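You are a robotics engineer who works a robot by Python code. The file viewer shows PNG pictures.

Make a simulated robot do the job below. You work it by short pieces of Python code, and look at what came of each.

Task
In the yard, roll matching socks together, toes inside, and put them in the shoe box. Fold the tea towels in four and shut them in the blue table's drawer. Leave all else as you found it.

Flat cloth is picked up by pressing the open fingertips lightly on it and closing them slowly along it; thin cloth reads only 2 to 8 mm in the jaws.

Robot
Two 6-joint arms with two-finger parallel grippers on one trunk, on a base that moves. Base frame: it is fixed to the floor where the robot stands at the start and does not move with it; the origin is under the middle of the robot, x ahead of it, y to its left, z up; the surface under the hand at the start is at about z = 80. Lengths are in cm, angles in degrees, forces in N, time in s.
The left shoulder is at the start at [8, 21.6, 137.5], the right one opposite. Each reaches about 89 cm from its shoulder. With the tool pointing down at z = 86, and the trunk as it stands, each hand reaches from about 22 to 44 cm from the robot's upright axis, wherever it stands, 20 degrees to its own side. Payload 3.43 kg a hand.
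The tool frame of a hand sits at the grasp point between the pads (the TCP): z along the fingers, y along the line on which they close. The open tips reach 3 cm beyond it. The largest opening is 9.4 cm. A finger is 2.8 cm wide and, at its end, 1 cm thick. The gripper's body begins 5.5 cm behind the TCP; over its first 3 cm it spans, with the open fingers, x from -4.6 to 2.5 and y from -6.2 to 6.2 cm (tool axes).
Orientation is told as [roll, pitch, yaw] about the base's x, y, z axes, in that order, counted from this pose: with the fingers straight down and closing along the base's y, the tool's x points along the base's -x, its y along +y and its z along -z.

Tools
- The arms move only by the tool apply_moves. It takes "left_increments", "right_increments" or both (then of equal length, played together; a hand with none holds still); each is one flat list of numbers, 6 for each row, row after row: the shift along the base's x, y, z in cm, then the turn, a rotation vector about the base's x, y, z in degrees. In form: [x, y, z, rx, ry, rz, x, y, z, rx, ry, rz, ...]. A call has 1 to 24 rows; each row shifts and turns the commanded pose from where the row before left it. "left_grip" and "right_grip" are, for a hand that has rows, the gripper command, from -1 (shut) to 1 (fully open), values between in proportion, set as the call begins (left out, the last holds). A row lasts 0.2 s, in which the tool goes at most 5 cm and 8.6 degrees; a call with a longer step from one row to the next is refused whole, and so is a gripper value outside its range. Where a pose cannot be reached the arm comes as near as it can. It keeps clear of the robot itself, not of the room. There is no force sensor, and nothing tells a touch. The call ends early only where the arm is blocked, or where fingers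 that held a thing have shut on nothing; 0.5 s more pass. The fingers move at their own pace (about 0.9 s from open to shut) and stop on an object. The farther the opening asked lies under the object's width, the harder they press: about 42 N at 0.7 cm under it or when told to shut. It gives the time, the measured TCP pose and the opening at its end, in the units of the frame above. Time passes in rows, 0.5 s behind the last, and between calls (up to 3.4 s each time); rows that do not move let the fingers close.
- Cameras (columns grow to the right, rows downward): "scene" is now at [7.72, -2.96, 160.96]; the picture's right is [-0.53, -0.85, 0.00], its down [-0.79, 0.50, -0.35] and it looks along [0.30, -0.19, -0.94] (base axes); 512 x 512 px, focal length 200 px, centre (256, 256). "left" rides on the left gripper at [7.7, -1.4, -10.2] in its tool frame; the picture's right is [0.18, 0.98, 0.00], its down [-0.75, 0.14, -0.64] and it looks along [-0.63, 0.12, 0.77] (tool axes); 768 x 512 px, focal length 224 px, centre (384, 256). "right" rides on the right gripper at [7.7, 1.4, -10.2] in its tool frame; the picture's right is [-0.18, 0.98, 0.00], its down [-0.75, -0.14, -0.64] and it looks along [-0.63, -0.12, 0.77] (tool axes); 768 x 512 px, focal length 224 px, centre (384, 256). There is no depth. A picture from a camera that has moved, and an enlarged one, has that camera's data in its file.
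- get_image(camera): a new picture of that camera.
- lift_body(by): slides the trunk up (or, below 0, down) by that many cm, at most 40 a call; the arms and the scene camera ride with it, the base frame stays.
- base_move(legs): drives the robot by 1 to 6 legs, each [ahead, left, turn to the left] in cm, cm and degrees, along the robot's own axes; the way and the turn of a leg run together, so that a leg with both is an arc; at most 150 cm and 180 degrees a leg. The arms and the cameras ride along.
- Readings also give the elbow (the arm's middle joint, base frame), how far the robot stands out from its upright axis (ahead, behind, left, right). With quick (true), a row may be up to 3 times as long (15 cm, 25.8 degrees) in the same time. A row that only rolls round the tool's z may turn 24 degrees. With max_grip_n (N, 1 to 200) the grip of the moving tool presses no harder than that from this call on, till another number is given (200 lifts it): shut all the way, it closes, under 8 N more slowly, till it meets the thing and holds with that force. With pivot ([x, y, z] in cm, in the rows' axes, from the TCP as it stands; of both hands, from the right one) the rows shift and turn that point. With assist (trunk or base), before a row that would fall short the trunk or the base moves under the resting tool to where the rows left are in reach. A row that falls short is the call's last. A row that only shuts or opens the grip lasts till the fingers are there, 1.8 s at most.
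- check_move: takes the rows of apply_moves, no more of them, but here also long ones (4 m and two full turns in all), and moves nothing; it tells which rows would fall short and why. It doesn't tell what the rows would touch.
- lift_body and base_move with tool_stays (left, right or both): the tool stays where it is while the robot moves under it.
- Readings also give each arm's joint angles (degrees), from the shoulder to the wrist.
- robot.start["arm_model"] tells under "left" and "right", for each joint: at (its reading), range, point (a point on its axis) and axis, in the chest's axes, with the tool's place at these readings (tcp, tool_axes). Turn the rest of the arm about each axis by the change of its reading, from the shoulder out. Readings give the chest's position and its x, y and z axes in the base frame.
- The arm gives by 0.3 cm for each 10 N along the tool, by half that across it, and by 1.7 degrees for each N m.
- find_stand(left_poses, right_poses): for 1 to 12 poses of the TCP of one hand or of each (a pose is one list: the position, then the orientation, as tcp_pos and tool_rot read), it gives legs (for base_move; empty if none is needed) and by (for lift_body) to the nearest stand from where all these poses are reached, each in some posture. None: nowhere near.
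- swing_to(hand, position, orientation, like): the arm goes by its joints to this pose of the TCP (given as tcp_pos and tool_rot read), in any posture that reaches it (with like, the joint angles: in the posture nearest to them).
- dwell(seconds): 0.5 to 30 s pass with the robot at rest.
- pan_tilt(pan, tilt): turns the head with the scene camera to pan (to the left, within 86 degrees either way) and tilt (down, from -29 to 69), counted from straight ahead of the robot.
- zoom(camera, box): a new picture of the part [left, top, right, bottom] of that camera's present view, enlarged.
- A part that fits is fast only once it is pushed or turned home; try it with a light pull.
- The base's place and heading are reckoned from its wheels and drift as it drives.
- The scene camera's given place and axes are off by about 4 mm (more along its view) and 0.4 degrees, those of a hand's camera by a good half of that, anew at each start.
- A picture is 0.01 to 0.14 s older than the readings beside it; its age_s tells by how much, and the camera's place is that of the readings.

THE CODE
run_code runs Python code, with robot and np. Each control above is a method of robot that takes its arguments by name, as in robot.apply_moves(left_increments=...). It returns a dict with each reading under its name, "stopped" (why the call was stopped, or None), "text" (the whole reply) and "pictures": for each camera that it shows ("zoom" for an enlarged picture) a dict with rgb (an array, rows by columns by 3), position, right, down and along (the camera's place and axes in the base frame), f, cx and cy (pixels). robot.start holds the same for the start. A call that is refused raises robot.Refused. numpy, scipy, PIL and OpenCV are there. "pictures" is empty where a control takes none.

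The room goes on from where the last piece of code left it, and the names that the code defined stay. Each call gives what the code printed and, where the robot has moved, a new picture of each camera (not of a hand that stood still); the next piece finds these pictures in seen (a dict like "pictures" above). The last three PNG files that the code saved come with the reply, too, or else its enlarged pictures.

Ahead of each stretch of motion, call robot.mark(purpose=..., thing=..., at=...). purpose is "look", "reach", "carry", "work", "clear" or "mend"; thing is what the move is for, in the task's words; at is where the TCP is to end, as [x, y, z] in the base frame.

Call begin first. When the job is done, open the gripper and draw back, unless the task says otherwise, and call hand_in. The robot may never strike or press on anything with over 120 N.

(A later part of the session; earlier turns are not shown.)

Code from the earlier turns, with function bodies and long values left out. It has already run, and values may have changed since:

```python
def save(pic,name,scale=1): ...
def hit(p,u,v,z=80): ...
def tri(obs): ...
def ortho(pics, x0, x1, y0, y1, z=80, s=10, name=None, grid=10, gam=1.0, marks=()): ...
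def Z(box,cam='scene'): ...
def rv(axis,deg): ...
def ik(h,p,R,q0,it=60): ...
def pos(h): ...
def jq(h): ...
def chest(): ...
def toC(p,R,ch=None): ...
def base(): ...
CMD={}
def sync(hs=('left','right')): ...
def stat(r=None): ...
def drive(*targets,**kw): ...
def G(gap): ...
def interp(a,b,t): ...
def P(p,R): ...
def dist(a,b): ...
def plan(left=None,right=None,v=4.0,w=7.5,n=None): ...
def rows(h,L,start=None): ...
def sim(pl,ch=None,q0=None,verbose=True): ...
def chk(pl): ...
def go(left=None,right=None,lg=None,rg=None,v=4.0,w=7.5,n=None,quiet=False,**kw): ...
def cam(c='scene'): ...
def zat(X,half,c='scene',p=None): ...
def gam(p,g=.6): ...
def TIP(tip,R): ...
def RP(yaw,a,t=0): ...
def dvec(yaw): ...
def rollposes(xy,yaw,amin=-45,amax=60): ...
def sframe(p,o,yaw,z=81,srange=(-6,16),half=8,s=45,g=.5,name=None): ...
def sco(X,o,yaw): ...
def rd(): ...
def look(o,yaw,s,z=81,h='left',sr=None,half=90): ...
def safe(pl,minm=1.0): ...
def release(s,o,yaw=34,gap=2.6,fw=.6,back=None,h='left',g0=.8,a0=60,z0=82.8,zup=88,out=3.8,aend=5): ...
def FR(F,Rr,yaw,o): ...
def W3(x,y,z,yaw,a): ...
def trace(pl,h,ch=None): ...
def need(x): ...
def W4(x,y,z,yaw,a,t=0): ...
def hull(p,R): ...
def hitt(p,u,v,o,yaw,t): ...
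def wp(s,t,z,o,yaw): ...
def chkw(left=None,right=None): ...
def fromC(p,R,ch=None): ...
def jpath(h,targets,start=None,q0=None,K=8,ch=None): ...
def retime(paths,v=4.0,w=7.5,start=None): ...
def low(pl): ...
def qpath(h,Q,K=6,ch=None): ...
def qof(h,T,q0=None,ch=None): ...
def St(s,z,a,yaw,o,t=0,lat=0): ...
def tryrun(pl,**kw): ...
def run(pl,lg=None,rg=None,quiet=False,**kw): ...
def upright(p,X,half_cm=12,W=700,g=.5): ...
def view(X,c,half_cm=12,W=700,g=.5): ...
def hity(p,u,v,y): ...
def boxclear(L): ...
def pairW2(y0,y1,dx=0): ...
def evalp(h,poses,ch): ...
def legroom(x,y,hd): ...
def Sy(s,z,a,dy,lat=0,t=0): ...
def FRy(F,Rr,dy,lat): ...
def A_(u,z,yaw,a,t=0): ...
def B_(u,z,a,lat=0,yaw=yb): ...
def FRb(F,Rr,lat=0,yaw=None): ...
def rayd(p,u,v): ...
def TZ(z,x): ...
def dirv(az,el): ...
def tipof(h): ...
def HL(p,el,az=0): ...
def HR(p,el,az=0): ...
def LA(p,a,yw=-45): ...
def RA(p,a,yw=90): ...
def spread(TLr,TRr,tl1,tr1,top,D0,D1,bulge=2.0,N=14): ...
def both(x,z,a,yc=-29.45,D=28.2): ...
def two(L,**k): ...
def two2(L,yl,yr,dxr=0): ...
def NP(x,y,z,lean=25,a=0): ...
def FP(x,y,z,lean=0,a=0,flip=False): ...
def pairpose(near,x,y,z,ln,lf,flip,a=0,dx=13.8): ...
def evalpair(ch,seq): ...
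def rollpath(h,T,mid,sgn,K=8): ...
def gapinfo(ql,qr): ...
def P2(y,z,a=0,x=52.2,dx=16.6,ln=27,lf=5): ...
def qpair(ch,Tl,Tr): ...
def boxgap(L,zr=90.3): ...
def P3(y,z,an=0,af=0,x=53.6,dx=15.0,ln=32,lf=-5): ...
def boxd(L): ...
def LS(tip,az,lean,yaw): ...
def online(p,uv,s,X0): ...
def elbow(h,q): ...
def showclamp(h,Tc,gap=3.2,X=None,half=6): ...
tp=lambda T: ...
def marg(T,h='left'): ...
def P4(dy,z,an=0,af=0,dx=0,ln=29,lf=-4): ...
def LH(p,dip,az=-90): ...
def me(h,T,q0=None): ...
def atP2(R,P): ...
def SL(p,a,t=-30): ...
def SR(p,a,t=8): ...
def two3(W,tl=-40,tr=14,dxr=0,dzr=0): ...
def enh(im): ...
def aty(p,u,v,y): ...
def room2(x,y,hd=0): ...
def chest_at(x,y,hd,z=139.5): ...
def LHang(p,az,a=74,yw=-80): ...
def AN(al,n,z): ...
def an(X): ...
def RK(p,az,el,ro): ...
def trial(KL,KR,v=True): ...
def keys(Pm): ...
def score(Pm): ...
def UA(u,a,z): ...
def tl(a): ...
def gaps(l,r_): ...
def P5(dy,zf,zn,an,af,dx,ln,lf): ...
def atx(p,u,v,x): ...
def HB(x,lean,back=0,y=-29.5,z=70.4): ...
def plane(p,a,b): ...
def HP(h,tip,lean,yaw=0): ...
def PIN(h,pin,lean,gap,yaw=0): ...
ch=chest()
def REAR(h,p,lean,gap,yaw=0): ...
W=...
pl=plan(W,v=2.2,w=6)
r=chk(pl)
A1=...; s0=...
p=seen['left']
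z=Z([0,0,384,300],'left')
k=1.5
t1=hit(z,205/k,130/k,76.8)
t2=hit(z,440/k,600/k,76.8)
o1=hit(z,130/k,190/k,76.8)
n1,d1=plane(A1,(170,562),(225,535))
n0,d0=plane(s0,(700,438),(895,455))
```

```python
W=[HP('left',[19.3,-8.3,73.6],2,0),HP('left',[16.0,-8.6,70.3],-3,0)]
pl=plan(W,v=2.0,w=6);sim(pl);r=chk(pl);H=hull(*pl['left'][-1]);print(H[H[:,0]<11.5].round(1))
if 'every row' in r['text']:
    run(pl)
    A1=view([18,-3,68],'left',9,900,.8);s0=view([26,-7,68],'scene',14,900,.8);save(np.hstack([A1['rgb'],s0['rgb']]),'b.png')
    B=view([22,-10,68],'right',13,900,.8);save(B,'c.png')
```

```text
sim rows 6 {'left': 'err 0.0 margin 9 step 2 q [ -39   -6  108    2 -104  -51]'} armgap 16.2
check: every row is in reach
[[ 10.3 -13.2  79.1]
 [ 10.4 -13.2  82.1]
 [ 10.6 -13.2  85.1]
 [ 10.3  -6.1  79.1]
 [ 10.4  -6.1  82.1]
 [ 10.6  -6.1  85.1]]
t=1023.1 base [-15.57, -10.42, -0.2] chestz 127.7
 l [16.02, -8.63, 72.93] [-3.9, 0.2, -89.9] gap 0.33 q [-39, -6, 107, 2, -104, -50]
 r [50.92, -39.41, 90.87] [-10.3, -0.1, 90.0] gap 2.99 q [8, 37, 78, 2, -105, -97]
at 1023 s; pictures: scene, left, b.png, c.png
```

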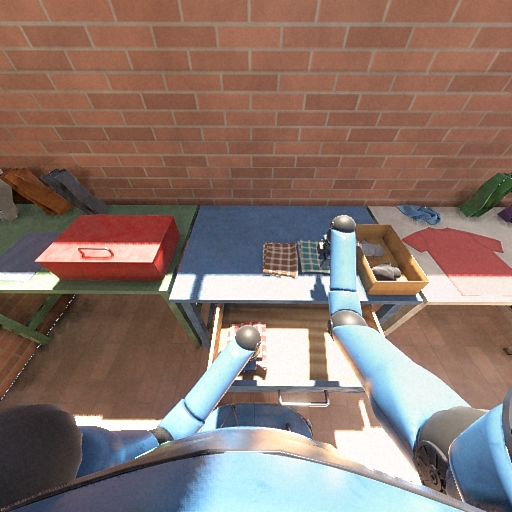

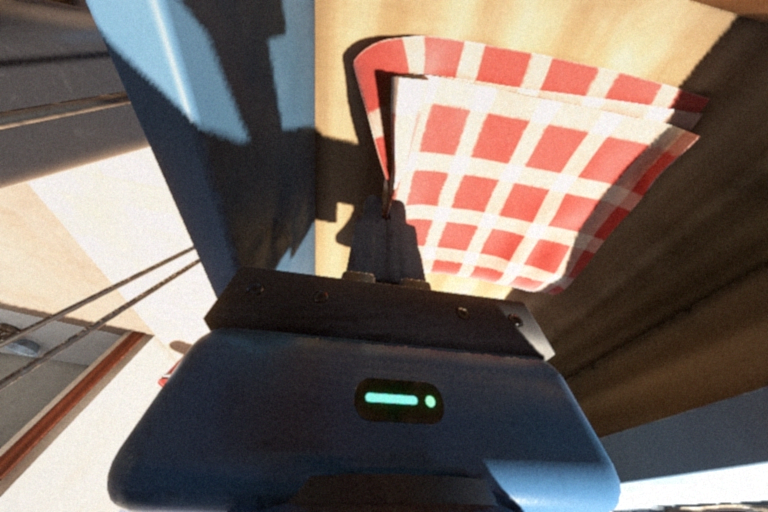

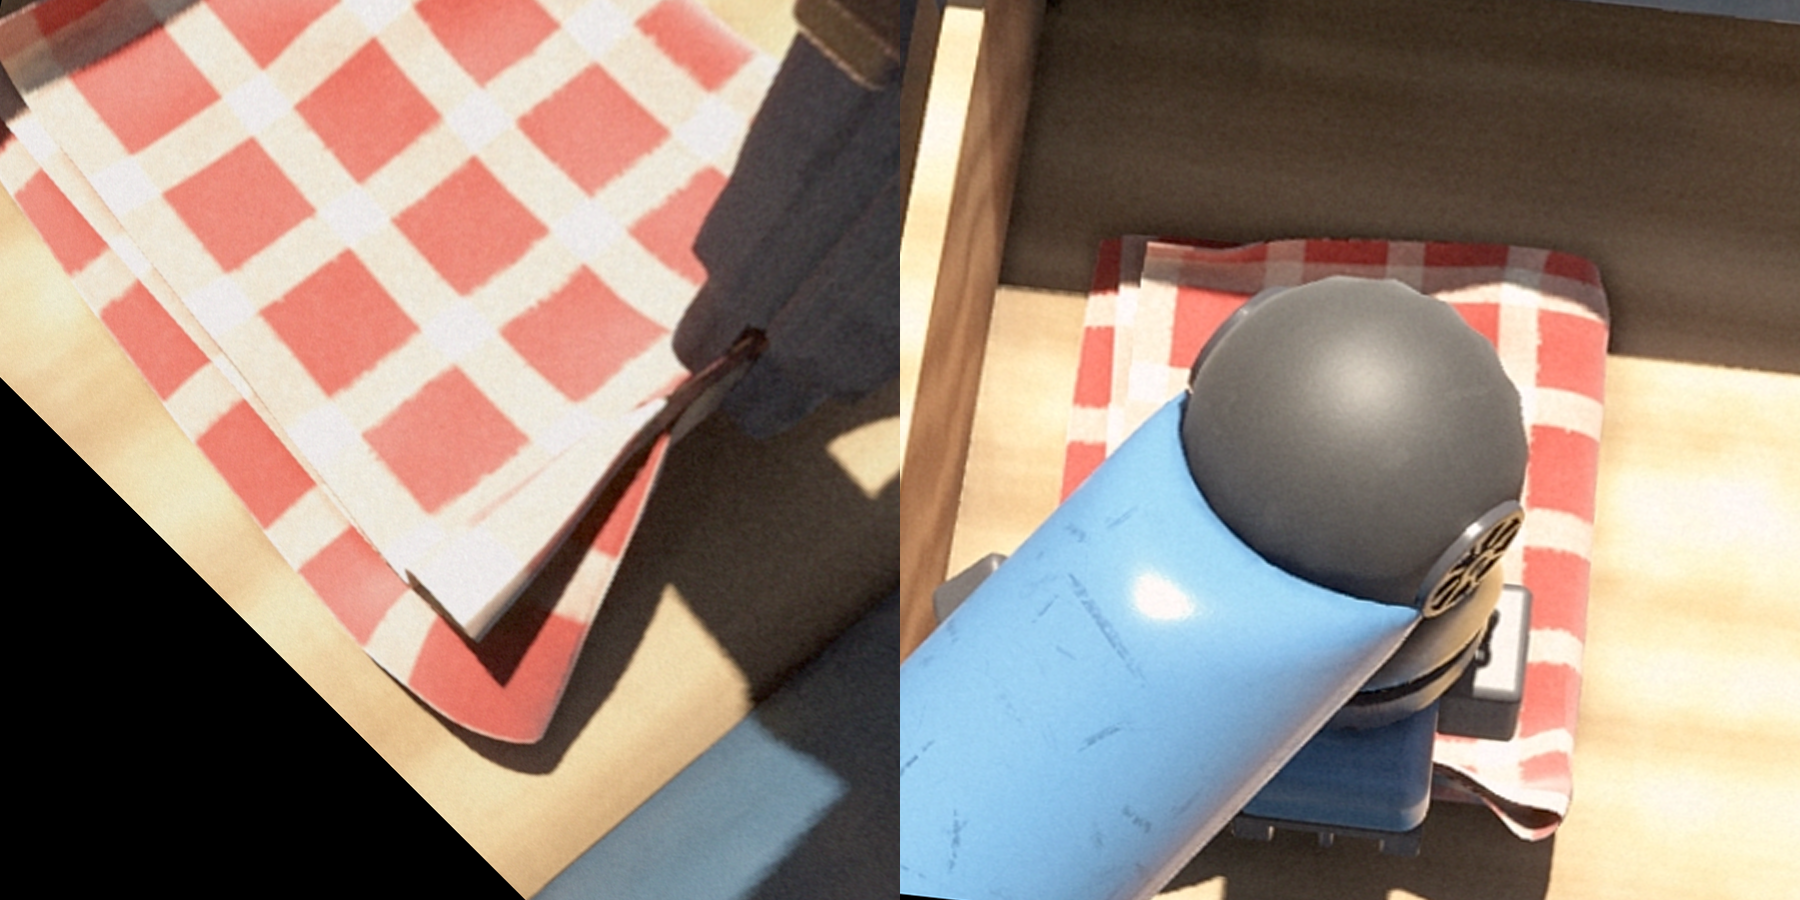

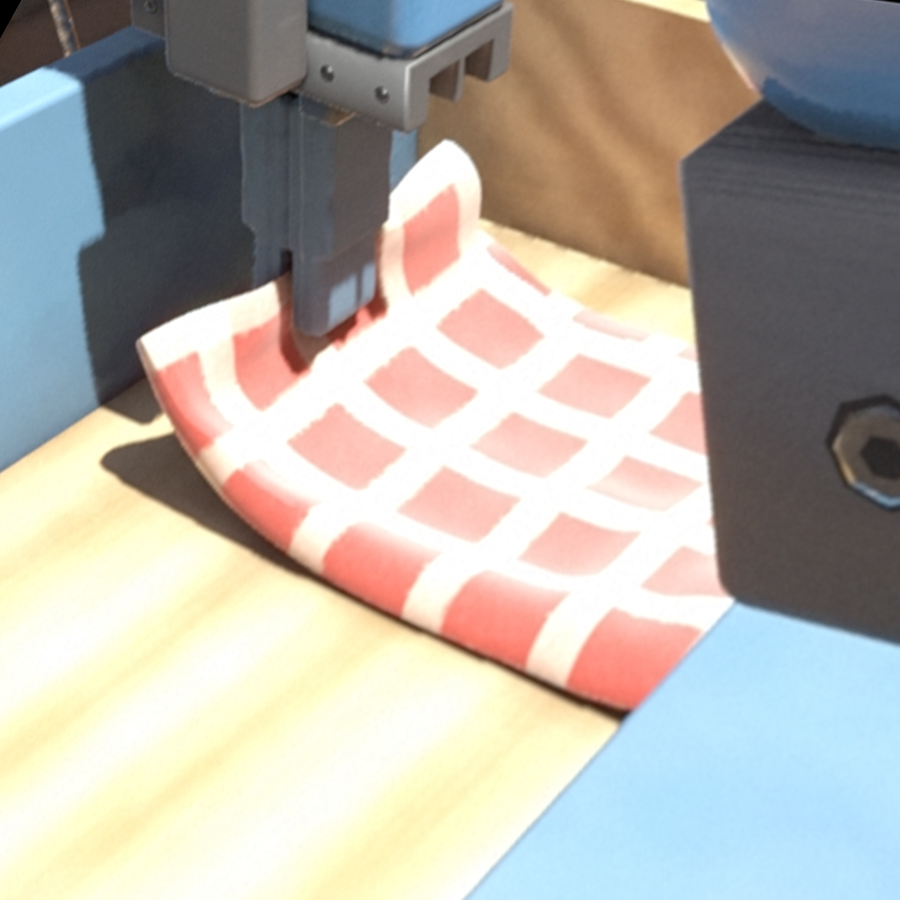

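```python
robot.mark(purpose='clear',thing='red tea towel',at=[17,-8.6,82])
go([HP('left',[15.2,-8.6,69.9],-6,0)],v=1.5,quiet=True)
go([HP('left',[15.2,-8.6,69.9],-6,0),HP('left',[14.2,-8.6,70.0],-9,0),HP('left',[14.0,-8.6,73],-7,0),HP('left',[16,-8.6,79],2,0)],lg=1.8,max_grip_n=200,v=[2,1,1.5,3],n=[2,0,0,0])
A1=view([18,-4,67],'left',10,900,.9);B=view([20,-8,68],'right',11,900,.9);save(np.hstack([A1['rgb'],B['rgb']]),'b.png')
```

```text
t=1026.2 base [-15.57, -10.42, -0.2] chestz 127.7
 l [15.58, -8.59, 80.68] [-0.1, 0.0, -89.9] gap 1.83 q [-41, -6, 121, 0, -115, -49]
 r [50.92, -39.41, 90.87] [-10.3, -0.1, 90.0] gap 2.99 q [8, 37, 78, 2, -105, -97]
at 1026 s; pictures: scene, left, b.png
```

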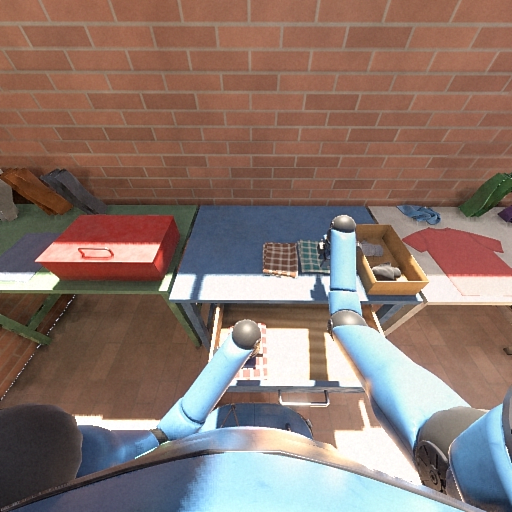

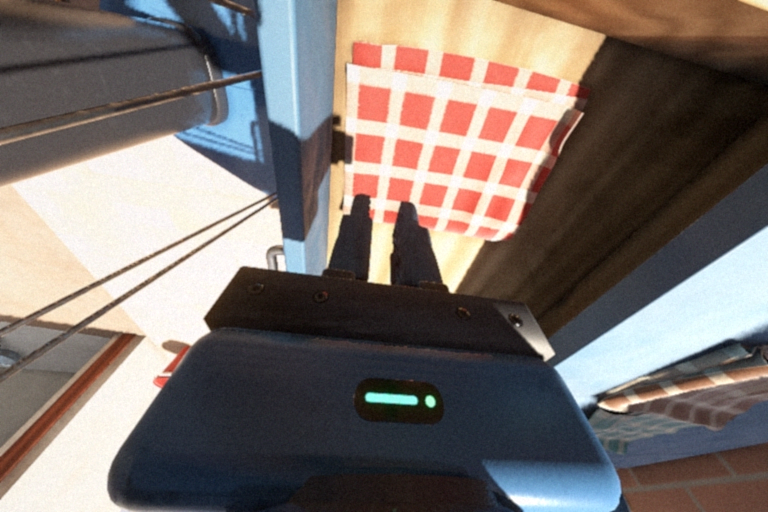

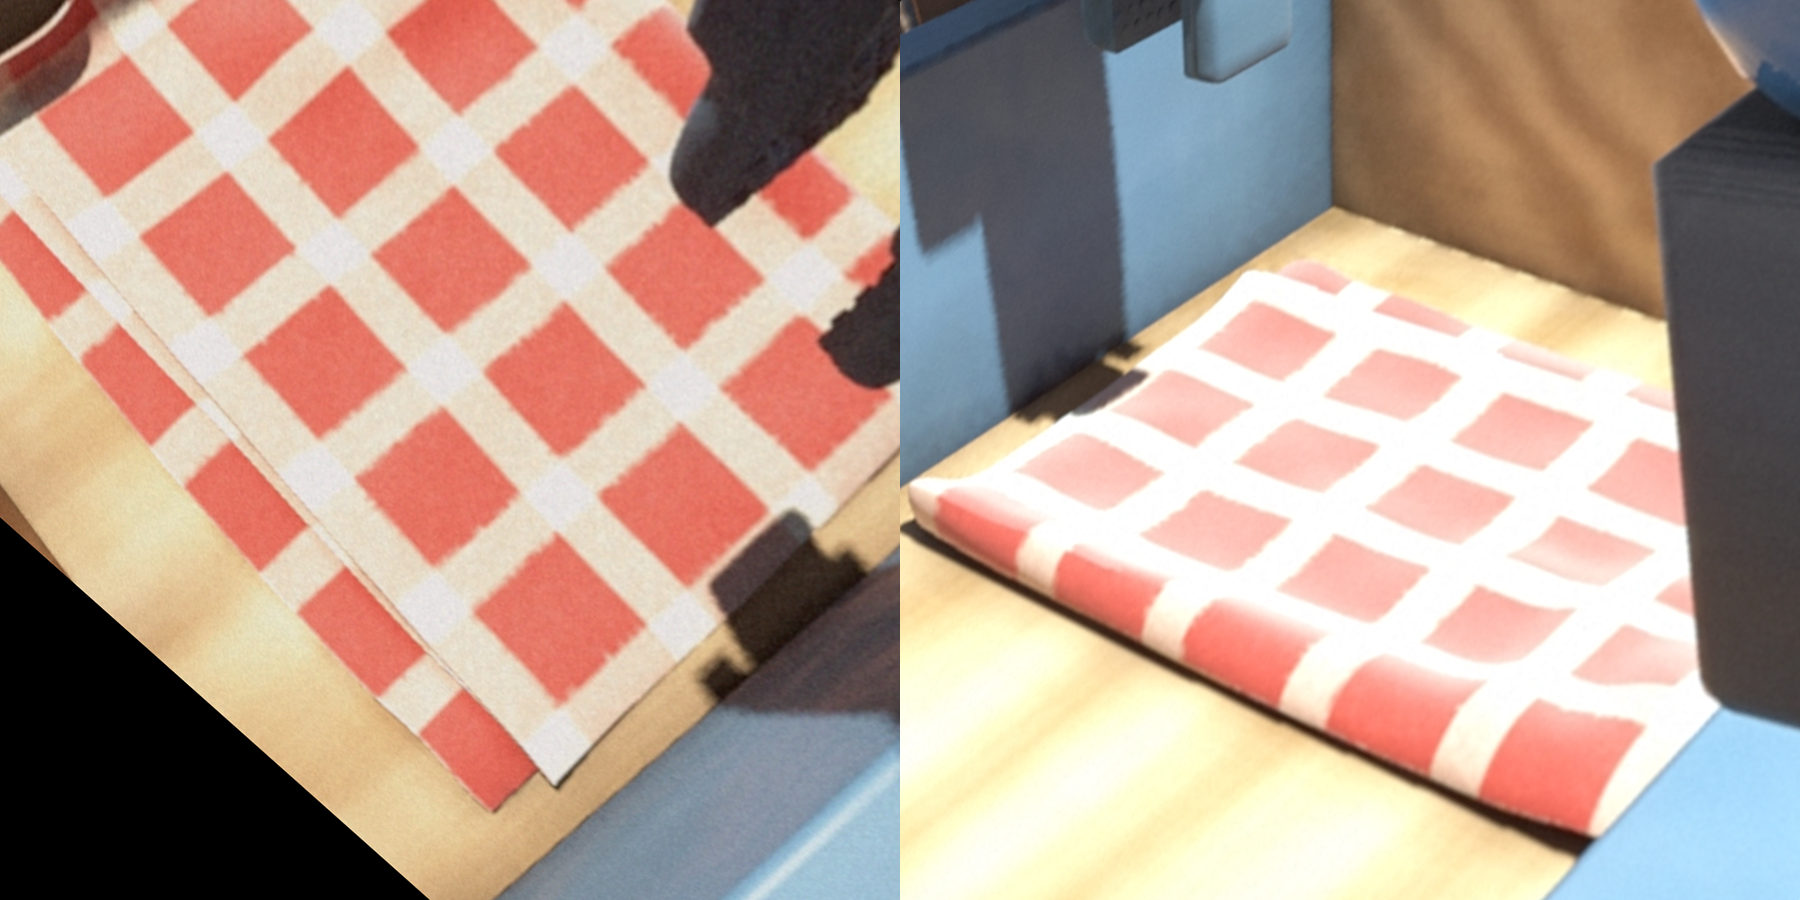

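```python
PLk=TIP([24,9,90],rv([1,0,0],-20)@HP('left',[0,0,0],28)[1]);print(me('left',PLk),PLk[1][:,2].round(2))
Wr=[PIN('right',[57,-40.0,83.2],0,7.2,-4),PIN('right',[57,-40.0,80.3],-3,7.2,-4)]
Wl=[HP('left',[20,-1,86.5],18),PLk]
pl=plan(Wl,Wr,v=[3.5,3.5],w=6,n=[4,4]);sim(pl);r=chk(pl)
seqg=[PIN('right',[56.6,-40.1,80.25],-3,7.2,-4),PIN('right',[46,-43,80.25],-2.5,7.2,-1),PIN('right',[43,-43.8,80.25],3,7.2,0),PIN('right',[41,-44.2,80.25],10,7.2,0),REAR('right',[37.4,-44.2,76.5],79,7.2,0)]
q=jq('right')
for w_ in seqg:
    q,e=ik('right',*toC(*w_,ch),q,80);print(round(e,1),q.round())
if 'every row' in r['text']:
    robot.mark(purpose='reach',thing='green tea towel',at=[float(x) for x in Wr[-1][0]])
    run(pl,rg=7.2);print('off',(pos('right')-CMD['right'][0]).round(2))
    B=view([53,-40,81],'right',9,900,.7);s0=view([24,-7,67],'scene',14,900,1.0);save(np.hstack([B['rgb'],s0['rgb']]),'b.png')
```

```text
(0.0, array([  14.,  -15.,  145.,   24., -104.,  -87.])) [ 0.47 -0.3  -0.83]
sim rows 8 {'left': 'err 0.4 margin 0 step 12 q [  14  -15  145   25 -104  -87]', 'right': 'err 0.0 margin 11 step 9 q [  7  52  36   0 -91 -93]'} armgap 17.2
check: every row is in reach
0.0 [  7.  51.  39.  -0. -93. -93.]
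0.0 [  12.   29.   79.   -1. -110. -101.]
0.0 [  14.   21.   91.    1. -109. -104.]
0.0 [  17.   14.  100.    3. -104. -106.]
0.3 [  28.  -15.   98.   79.  -29. -172.]
t=1028.4 base [-15.57, -10.42, -0.2] chestz 127.7
 l [22.18, 9.91, 91.23] [25.9, -20.1, -90.2] gap 1.83 q [14, -15, 144, 25, -104, -88]
 r [53.46, -39.72, 83.54] [2.6, 0.1, 86.0] gap 7.15 q [7, 52, 38, 0, -92, -93]
off [-0.11  0.04  0.06]
at 1028 s; pictures: scene, right, left, b.png
```

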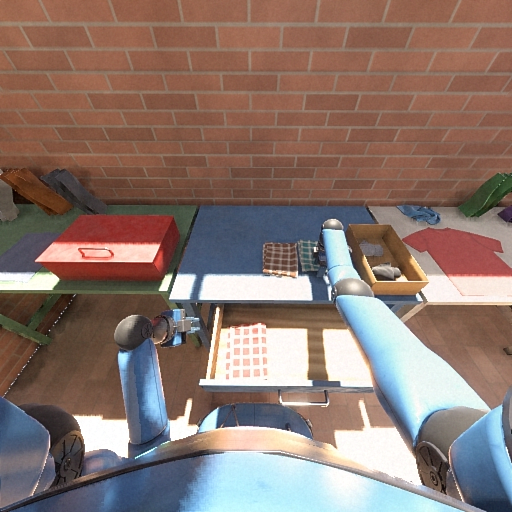

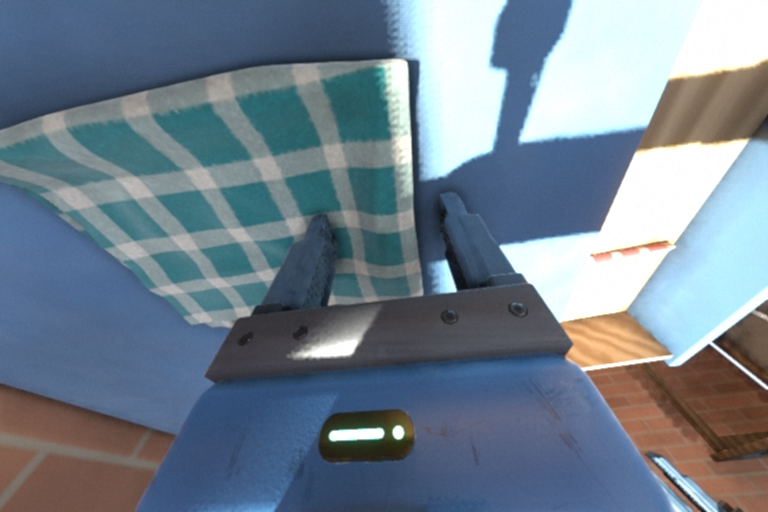

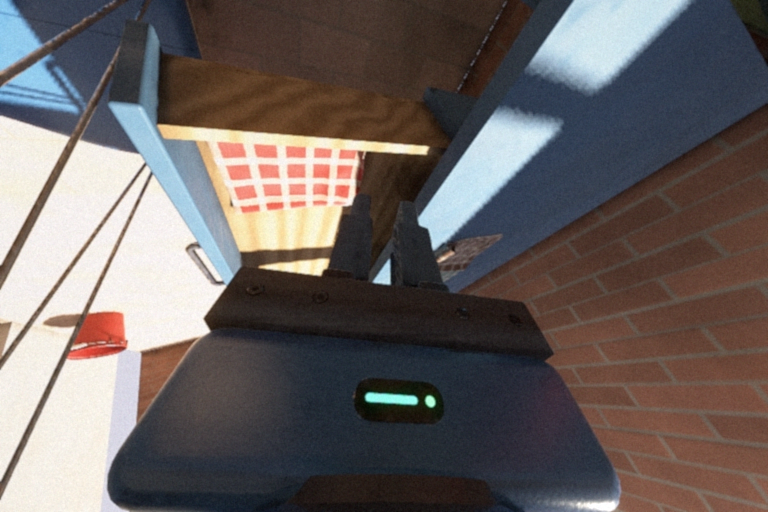

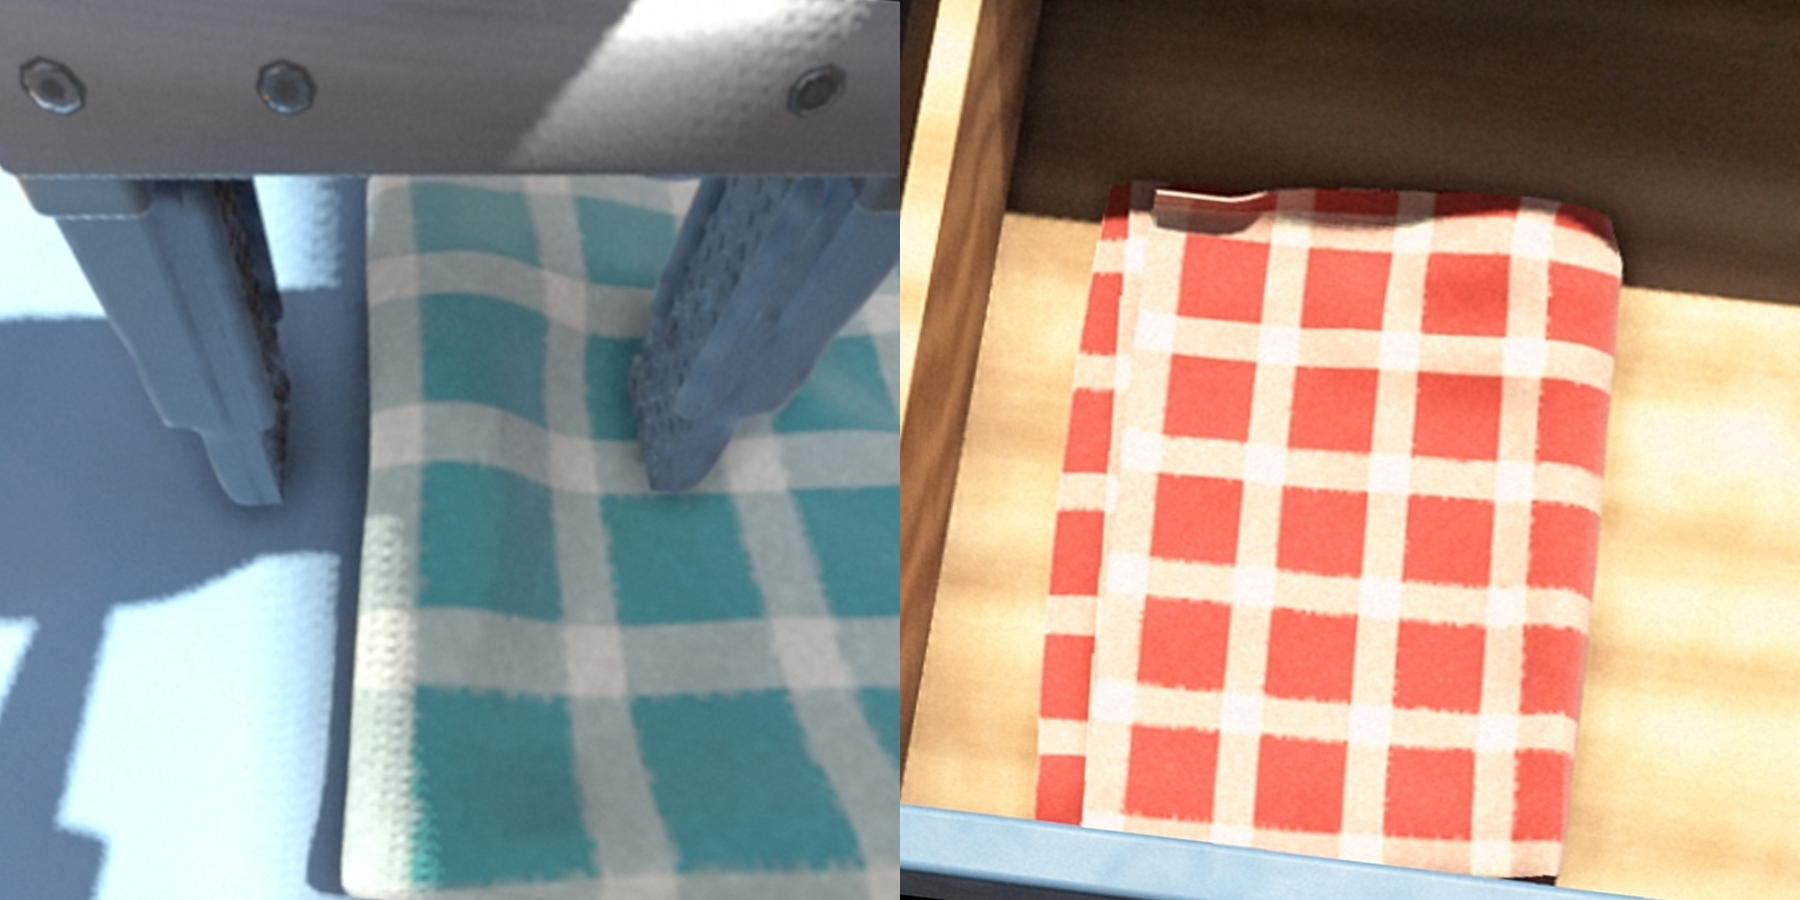

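```python
seqg=[PIN('right',[56.5,-40.0,80.15],-3,7.2,-4),PIN('right',[46,-41,80.15],-2.5,7.2,-2),PIN('right',[43,-41.3,80.15],4,7.2,-1),PIN('right',[41,-41.5,80.1],13,7.2,0),PIN('right',[40.8,-41.5,80.15],40,7.2,0),PIN('right',[40.8,-41.5,80.15],68,7.2,-1)]
q=jq('right')
for w_ in seqg+[REAR('right',[37.4,-41.5,76.5],76,7.2,-3),REAR('right',[37.4,-41.5,81.9],78,3,-3)]:
    q,e=ik('right',*toC(*w_,ch),q,80);print(round(e,1),q.round())
robot.mark(purpose='work',thing='green tea towel, slide to the table edge',at=[float(x) for x in seqg[-1][0]])
pl=plan(right=seqg[:4],v=1.9,w=6);sim(pl);r=chk(pl)
if 'every row' in r['text']:
    run(pl);print('off',(pos('right')-CMD['right'][0]).round(2))
    p1=cam('right');o1=ortho([p1],30,62,-54,-30,z=80.8,s=27,grid=2,gam=.9)
    s0=view([45,-40,80],'scene',14,864,.9);save(np.hstack([o1,s0['rgb']]),'b.png')
```

```text
0.0 [  7.  51.  39.  -0. -93. -93.]
0.0 [  10.   28.   80.   -0. -110.  -98.]
0.0 [  11.   19.   93.    1. -108. -100.]
0.0 [  13.   11.  103.    3. -101. -103.]
0.0 [  17.   -5.  110.   12.  -67. -109.]
0.0 [  20.  -13.   99.   44.  -26. -139.]
0.0 [  20.  -17.  102.   60.  -19. -153.]
0.0 [  21.  -18.  108.   56.  -21. -148.]
sim rows 11 {'right': 'err 0.0 margin 5 step 10 q [  13   11  103    3 -101 -103]'} armgap 31.1
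check: every row is in reach
t=1031.1 base [-15.36, -10.04, -0.2] chestz 127.7
 l [22.15, 9.95, 91.23] [25.9, -20.1, -90.1] gap 1.83 q [14, -15, 144, 25, -104, -88]
 r [36.8, -41.46, 82.41] [-13.4, -0.1, 90.0] gap 7.19 q [14, 10, 104, 3, -101, -103]
off [-0.02  0.04  0.2 ]
at 1031 s; pictures: scene, right, b.png
```

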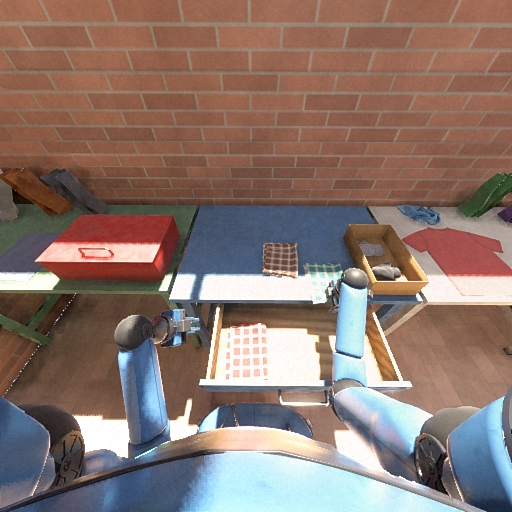

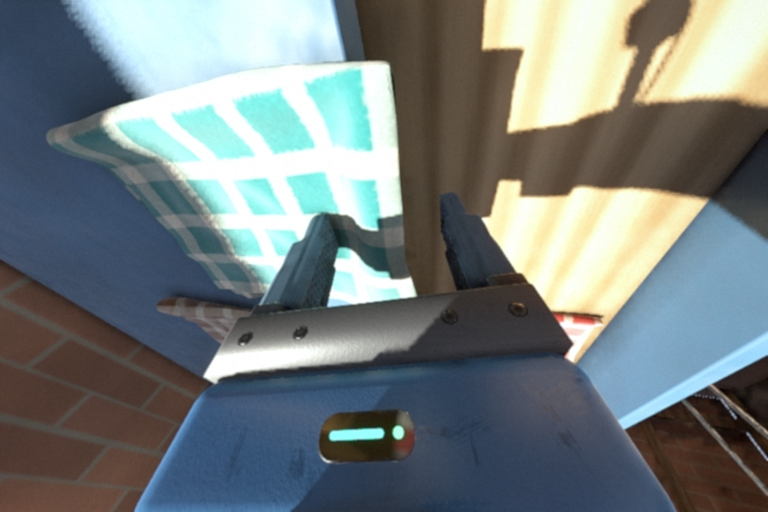

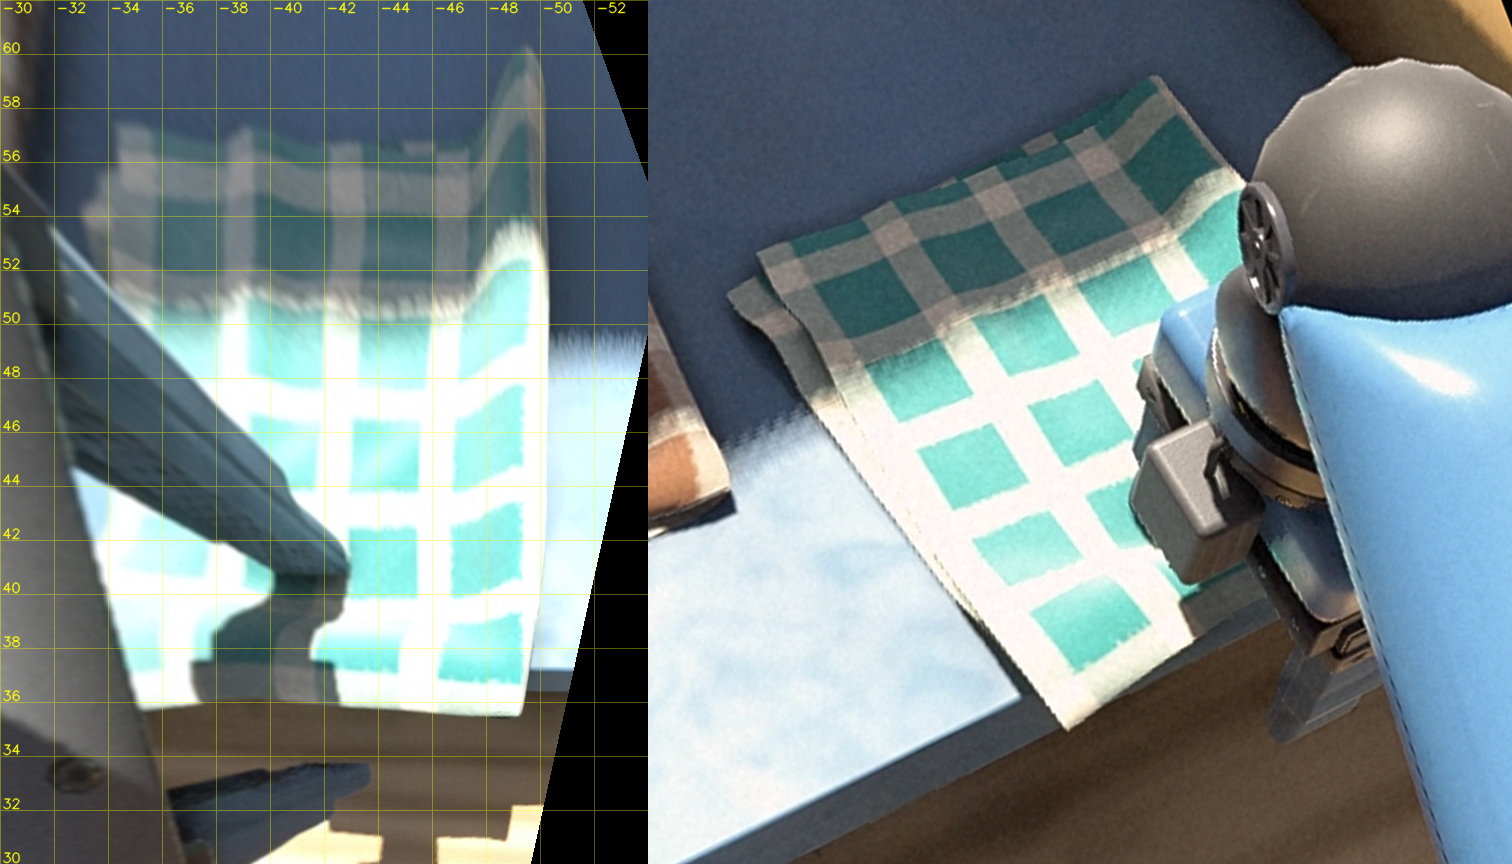

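```python
ch=chest()
W=[PIN('right',[39.7,-41.5,80.15],35,7.2,0),PIN('right',[39.6,-41.5,80.15],70,7.2,-2)]
pl=plan(right=W,v=2.5,w=8);sim(pl);r=chk(pl);print(low(pl))
if 'every row' in r['text']:
    run(pl);print('off',(pos('right')-CMD['right'][0]).round(2))
    B0=view([36.5,-43,79.8],'right',7,900,.5);s0=view([40,-41,80],'scene',11,900,1.0);save(np.hstack([B0['rgb'],s0['rgb']]),'b.png');print(B0['position'])
```

```text
sim rows 8 {'right': 'err 0.0 margin 22 step 18 q [  20  -15   99   50  -23 -144]'} armgap 27.7
check: every row is in reach
{'right': (np.float64(73.8), np.float64(76.8))}
t=1033.5 base [-15.35, -10.04, -0.2] chestz 127.7
 l [22.18, 9.97, 91.21] [25.9, -20.1, -90.1] gap 1.83 q [14, -15, 144, 25, -104, -88]
 r [35.5, -41.3, 77.89] [-70.6, -0.1, 87.9] gap 7.24 q [20, -15, 99, 51, -22, -145]
off [-0.05  0.06  0.1 ]
[ 25.22 -48.61  79.87]
at 1033 s; pictures: scene, right, b.png
```

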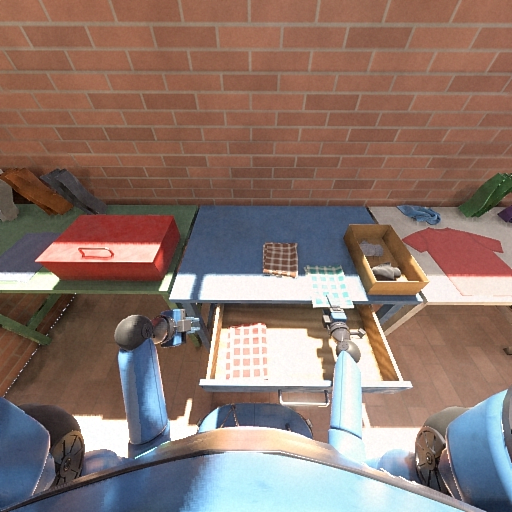

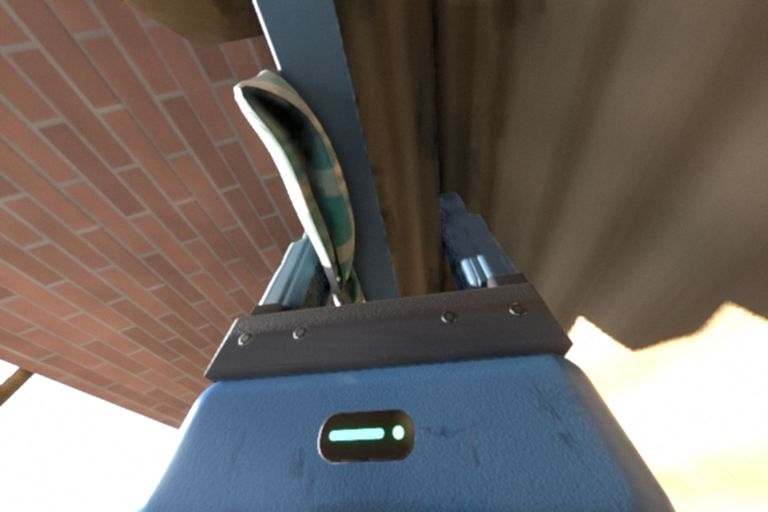

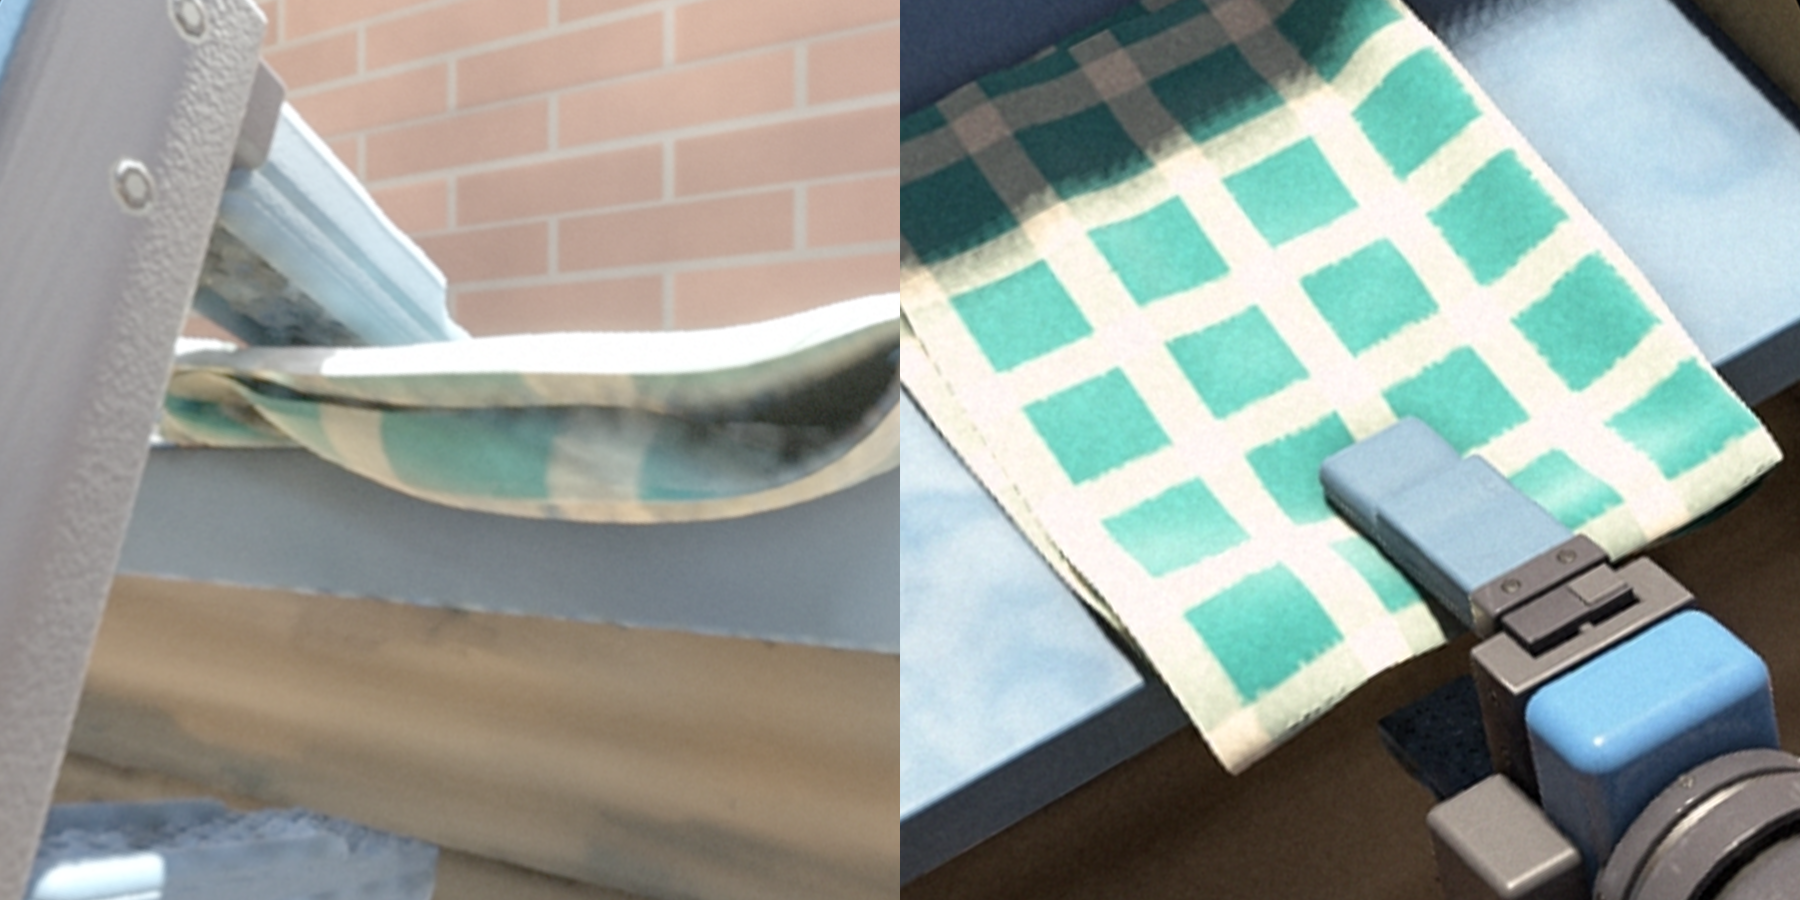

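```python
for uv in((245,395),(300,445),(350,470),(450,508),(600,522),(800,500)): print(uv,[atx(B0,*uv,x).round(1) for x in(35.5,36.5)])
print('top edge of table',atx(B0,200,447,37.3).round(1),'bottom',atx(B0,400,603,37.3).round(1))
print('upper edge',hit(s0,333,773,80.6).round(1),hit(s0,545,640,81).round(1),hit(s0,882,457,81.5).round(1),'table edge',hit(s0,245,680,80).round(1),hit(s0,820,362,80).round(1))
B1=view([37,-38,80.3],'right',3.5,1000,.55);save(B1,'a.png')
```

```text
(245, 395) [array([ 35.5, -39.8,  80.7]), array([ 36.5, -38.9,  80.8])]
(300, 445) [array([ 35.5, -40.9,  79.9]), array([ 36.5, -40.1,  79.9])]
(350, 470) [array([ 35.5, -41.8,  79.5]), array([ 36.5, -41.1,  79.5])]
(450, 508) [array([ 35.5, -43.5,  79. ]), array([ 36.5, -43. ,  78.9])]
(600, 522) [array([ 35.5, -45.7,  78.9]), array([ 36.5, -45.4,  78.8])]
(800, 500) [array([ 35.5, -48.1,  79.2]), array([ 36.5, -48. ,  79.2])]
top edge of table [ 37.3 -37.1  79.8] bottom [ 37.3 -41.6  77.2]
upper edge [ 33.6 -33.4  80.6] [ 33.6 -39.3  81. ] [ 33.  -48.8  81.5] table edge [ 37.2 -33.3  80. ] [ 37.  -50.1  80. ]
at 1033 s; pictures: a.png
```

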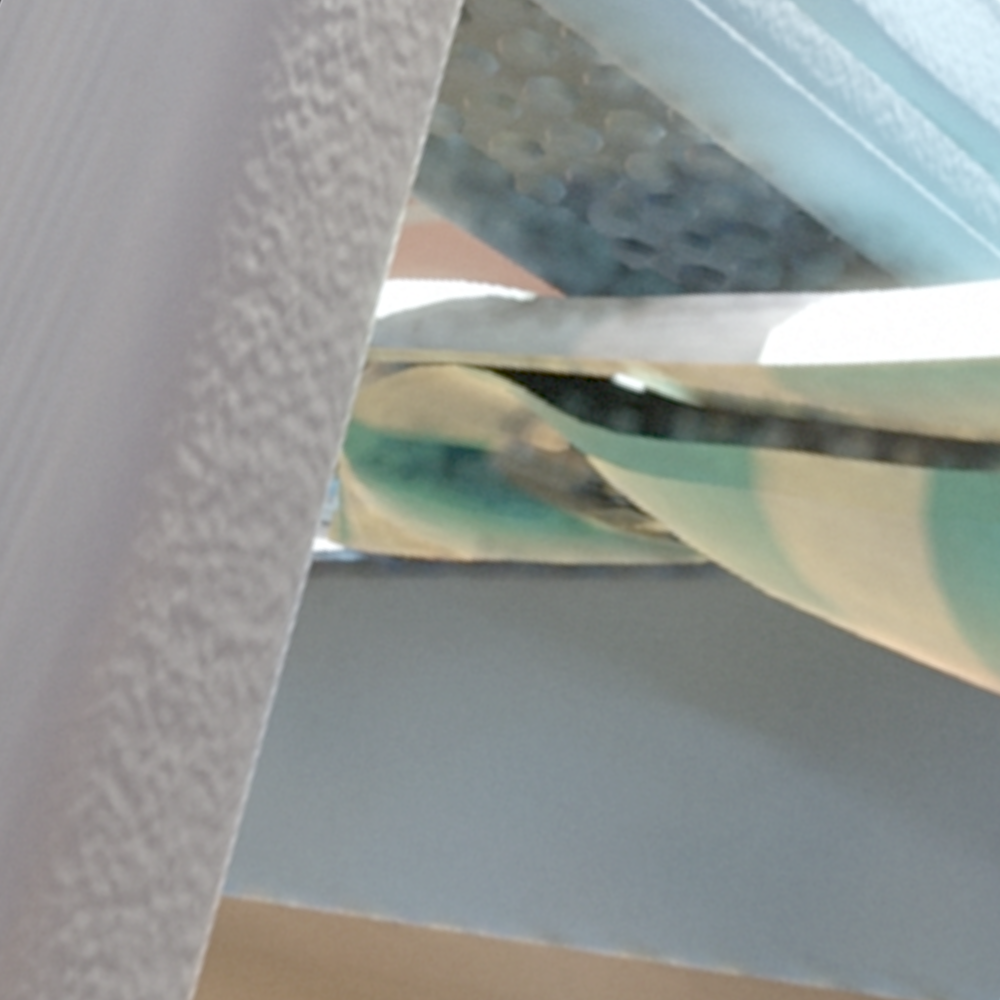

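```python
robot.mark(purpose='reach',thing='green tea towel, overhanging edge',at=[34.3,-42.2,82])
W=[PIN('right',[39.3,-41.7,81.7],73,7.2,-2),REAR('right',[37.15,-42.3,77.4],77,7.2,-2)]
pl=plan(right=W,v=1.8,w=6);sim(pl)
run(pl,quiet=True)
go(right=[REAR('right',[37.15,-42.3,80.0],78,3.0,-2),REAR('right',[36.8,-42.3,81.0],78,3.0,-2)],rg=3.0,n=[2,1]);print('off',(pos('right')-CMD['right'][0]).round(2))
B1=view([36,-43,81],'right',4.5,1000,.55);save(B1,'a.png')
```

```text
sim rows 3 {'right': 'err 0.0 margin 14 step 5 q [  23  -17  103   65  -23 -158]'} armgap 27.0
t=1035.6 base [-15.35, -10.04, -0.2] chestz 127.7
 l [22.21, 9.92, 91.21] [25.9, -20.1, -90.1] gap 1.83 q [14, -15, 144, 25, -104, -88]
 r [34.07, -42.22, 82.92] [-77.9, 0.2, 88.0] gap 3.08 q [24, -19, 106, 65, -24, -158]
off [-0.11 -0.01 -0.17]
at 1036 s; pictures: scene, right, a.png
```

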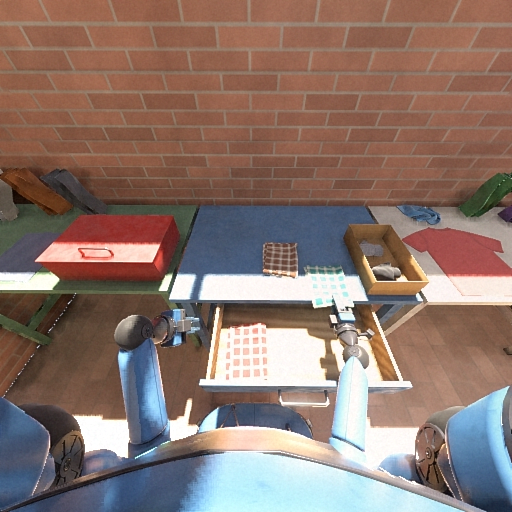

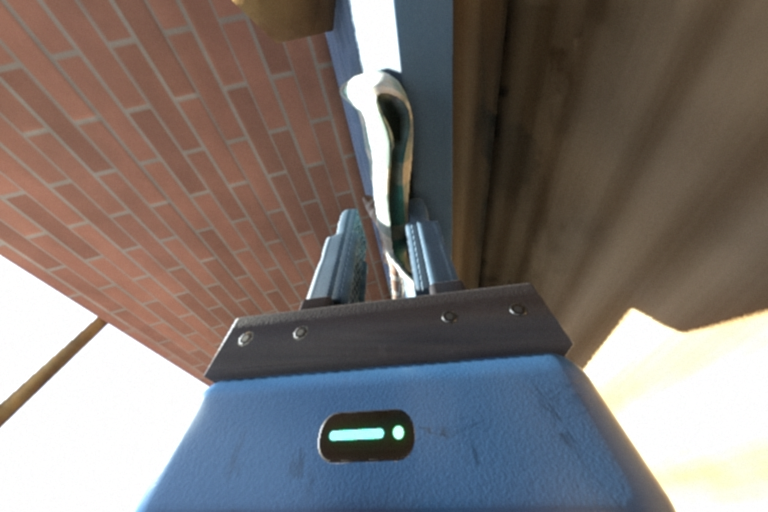

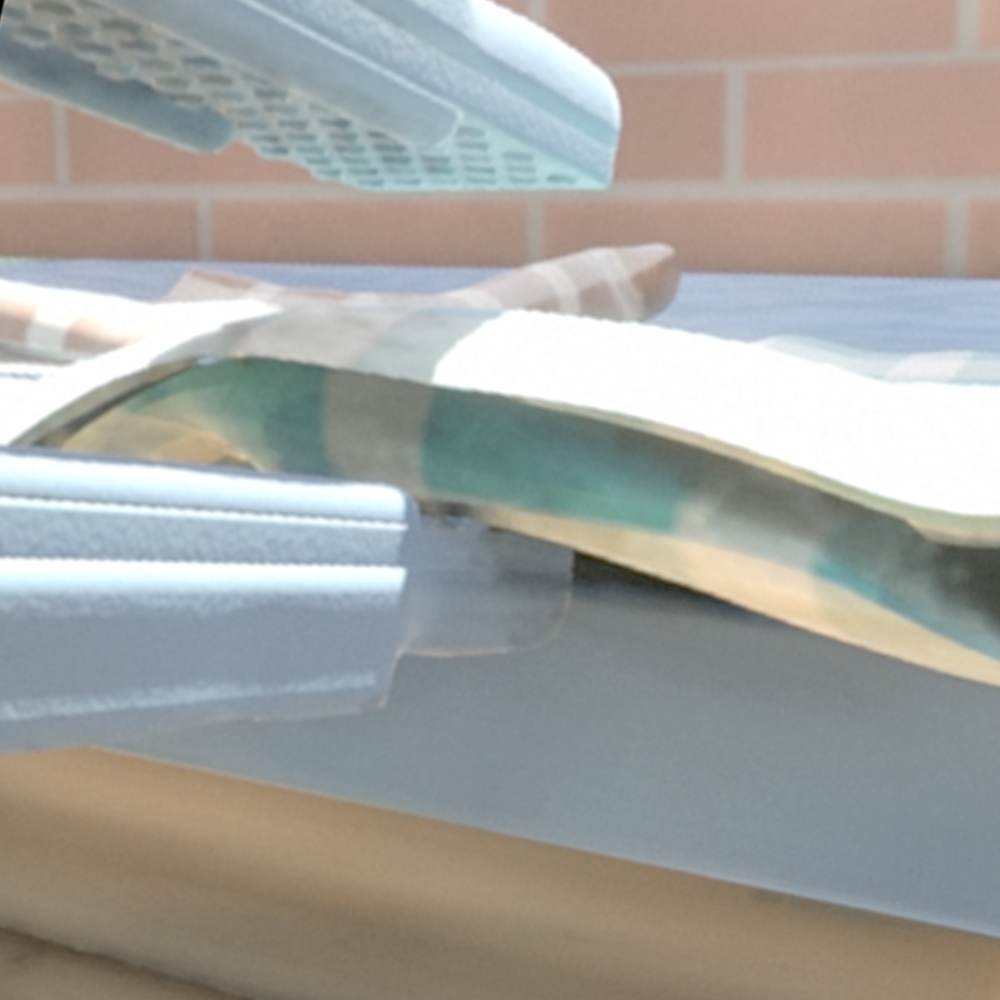

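```python
go(right=[REAR('right',[36.1,-42.3,81.4],78,3.0,-2)],n=[1],quiet=True)
B1=view([35.5,-43,81.5],'right',4,900,.55)
go(right=[REAR('right',[36.1,-42.3,81.6],78,0.8,-2)],rg=0,n=[3],max_grip_n=30)
B2=view([35.5,-43,81.5],'right',4,900,.55);save(np.hstack([B1['rgb'],B2['rgb']]),'a.png')
```

```text
t=1037.4 base [-15.35, -10.04, -0.2] chestz 127.7
 l [22.2, 9.93, 91.21] [25.9, -20.1, -90.1] gap 1.83 q [14, -15, 144, 25, -104, -88]
 r [33.09, -42.15, 82.42] [-78.0, 0.1, 88.0] gap 0.81 q [25, -20, 106, 68, -24, -161]
at 1038 s; pictures: scene, right, a.png
```

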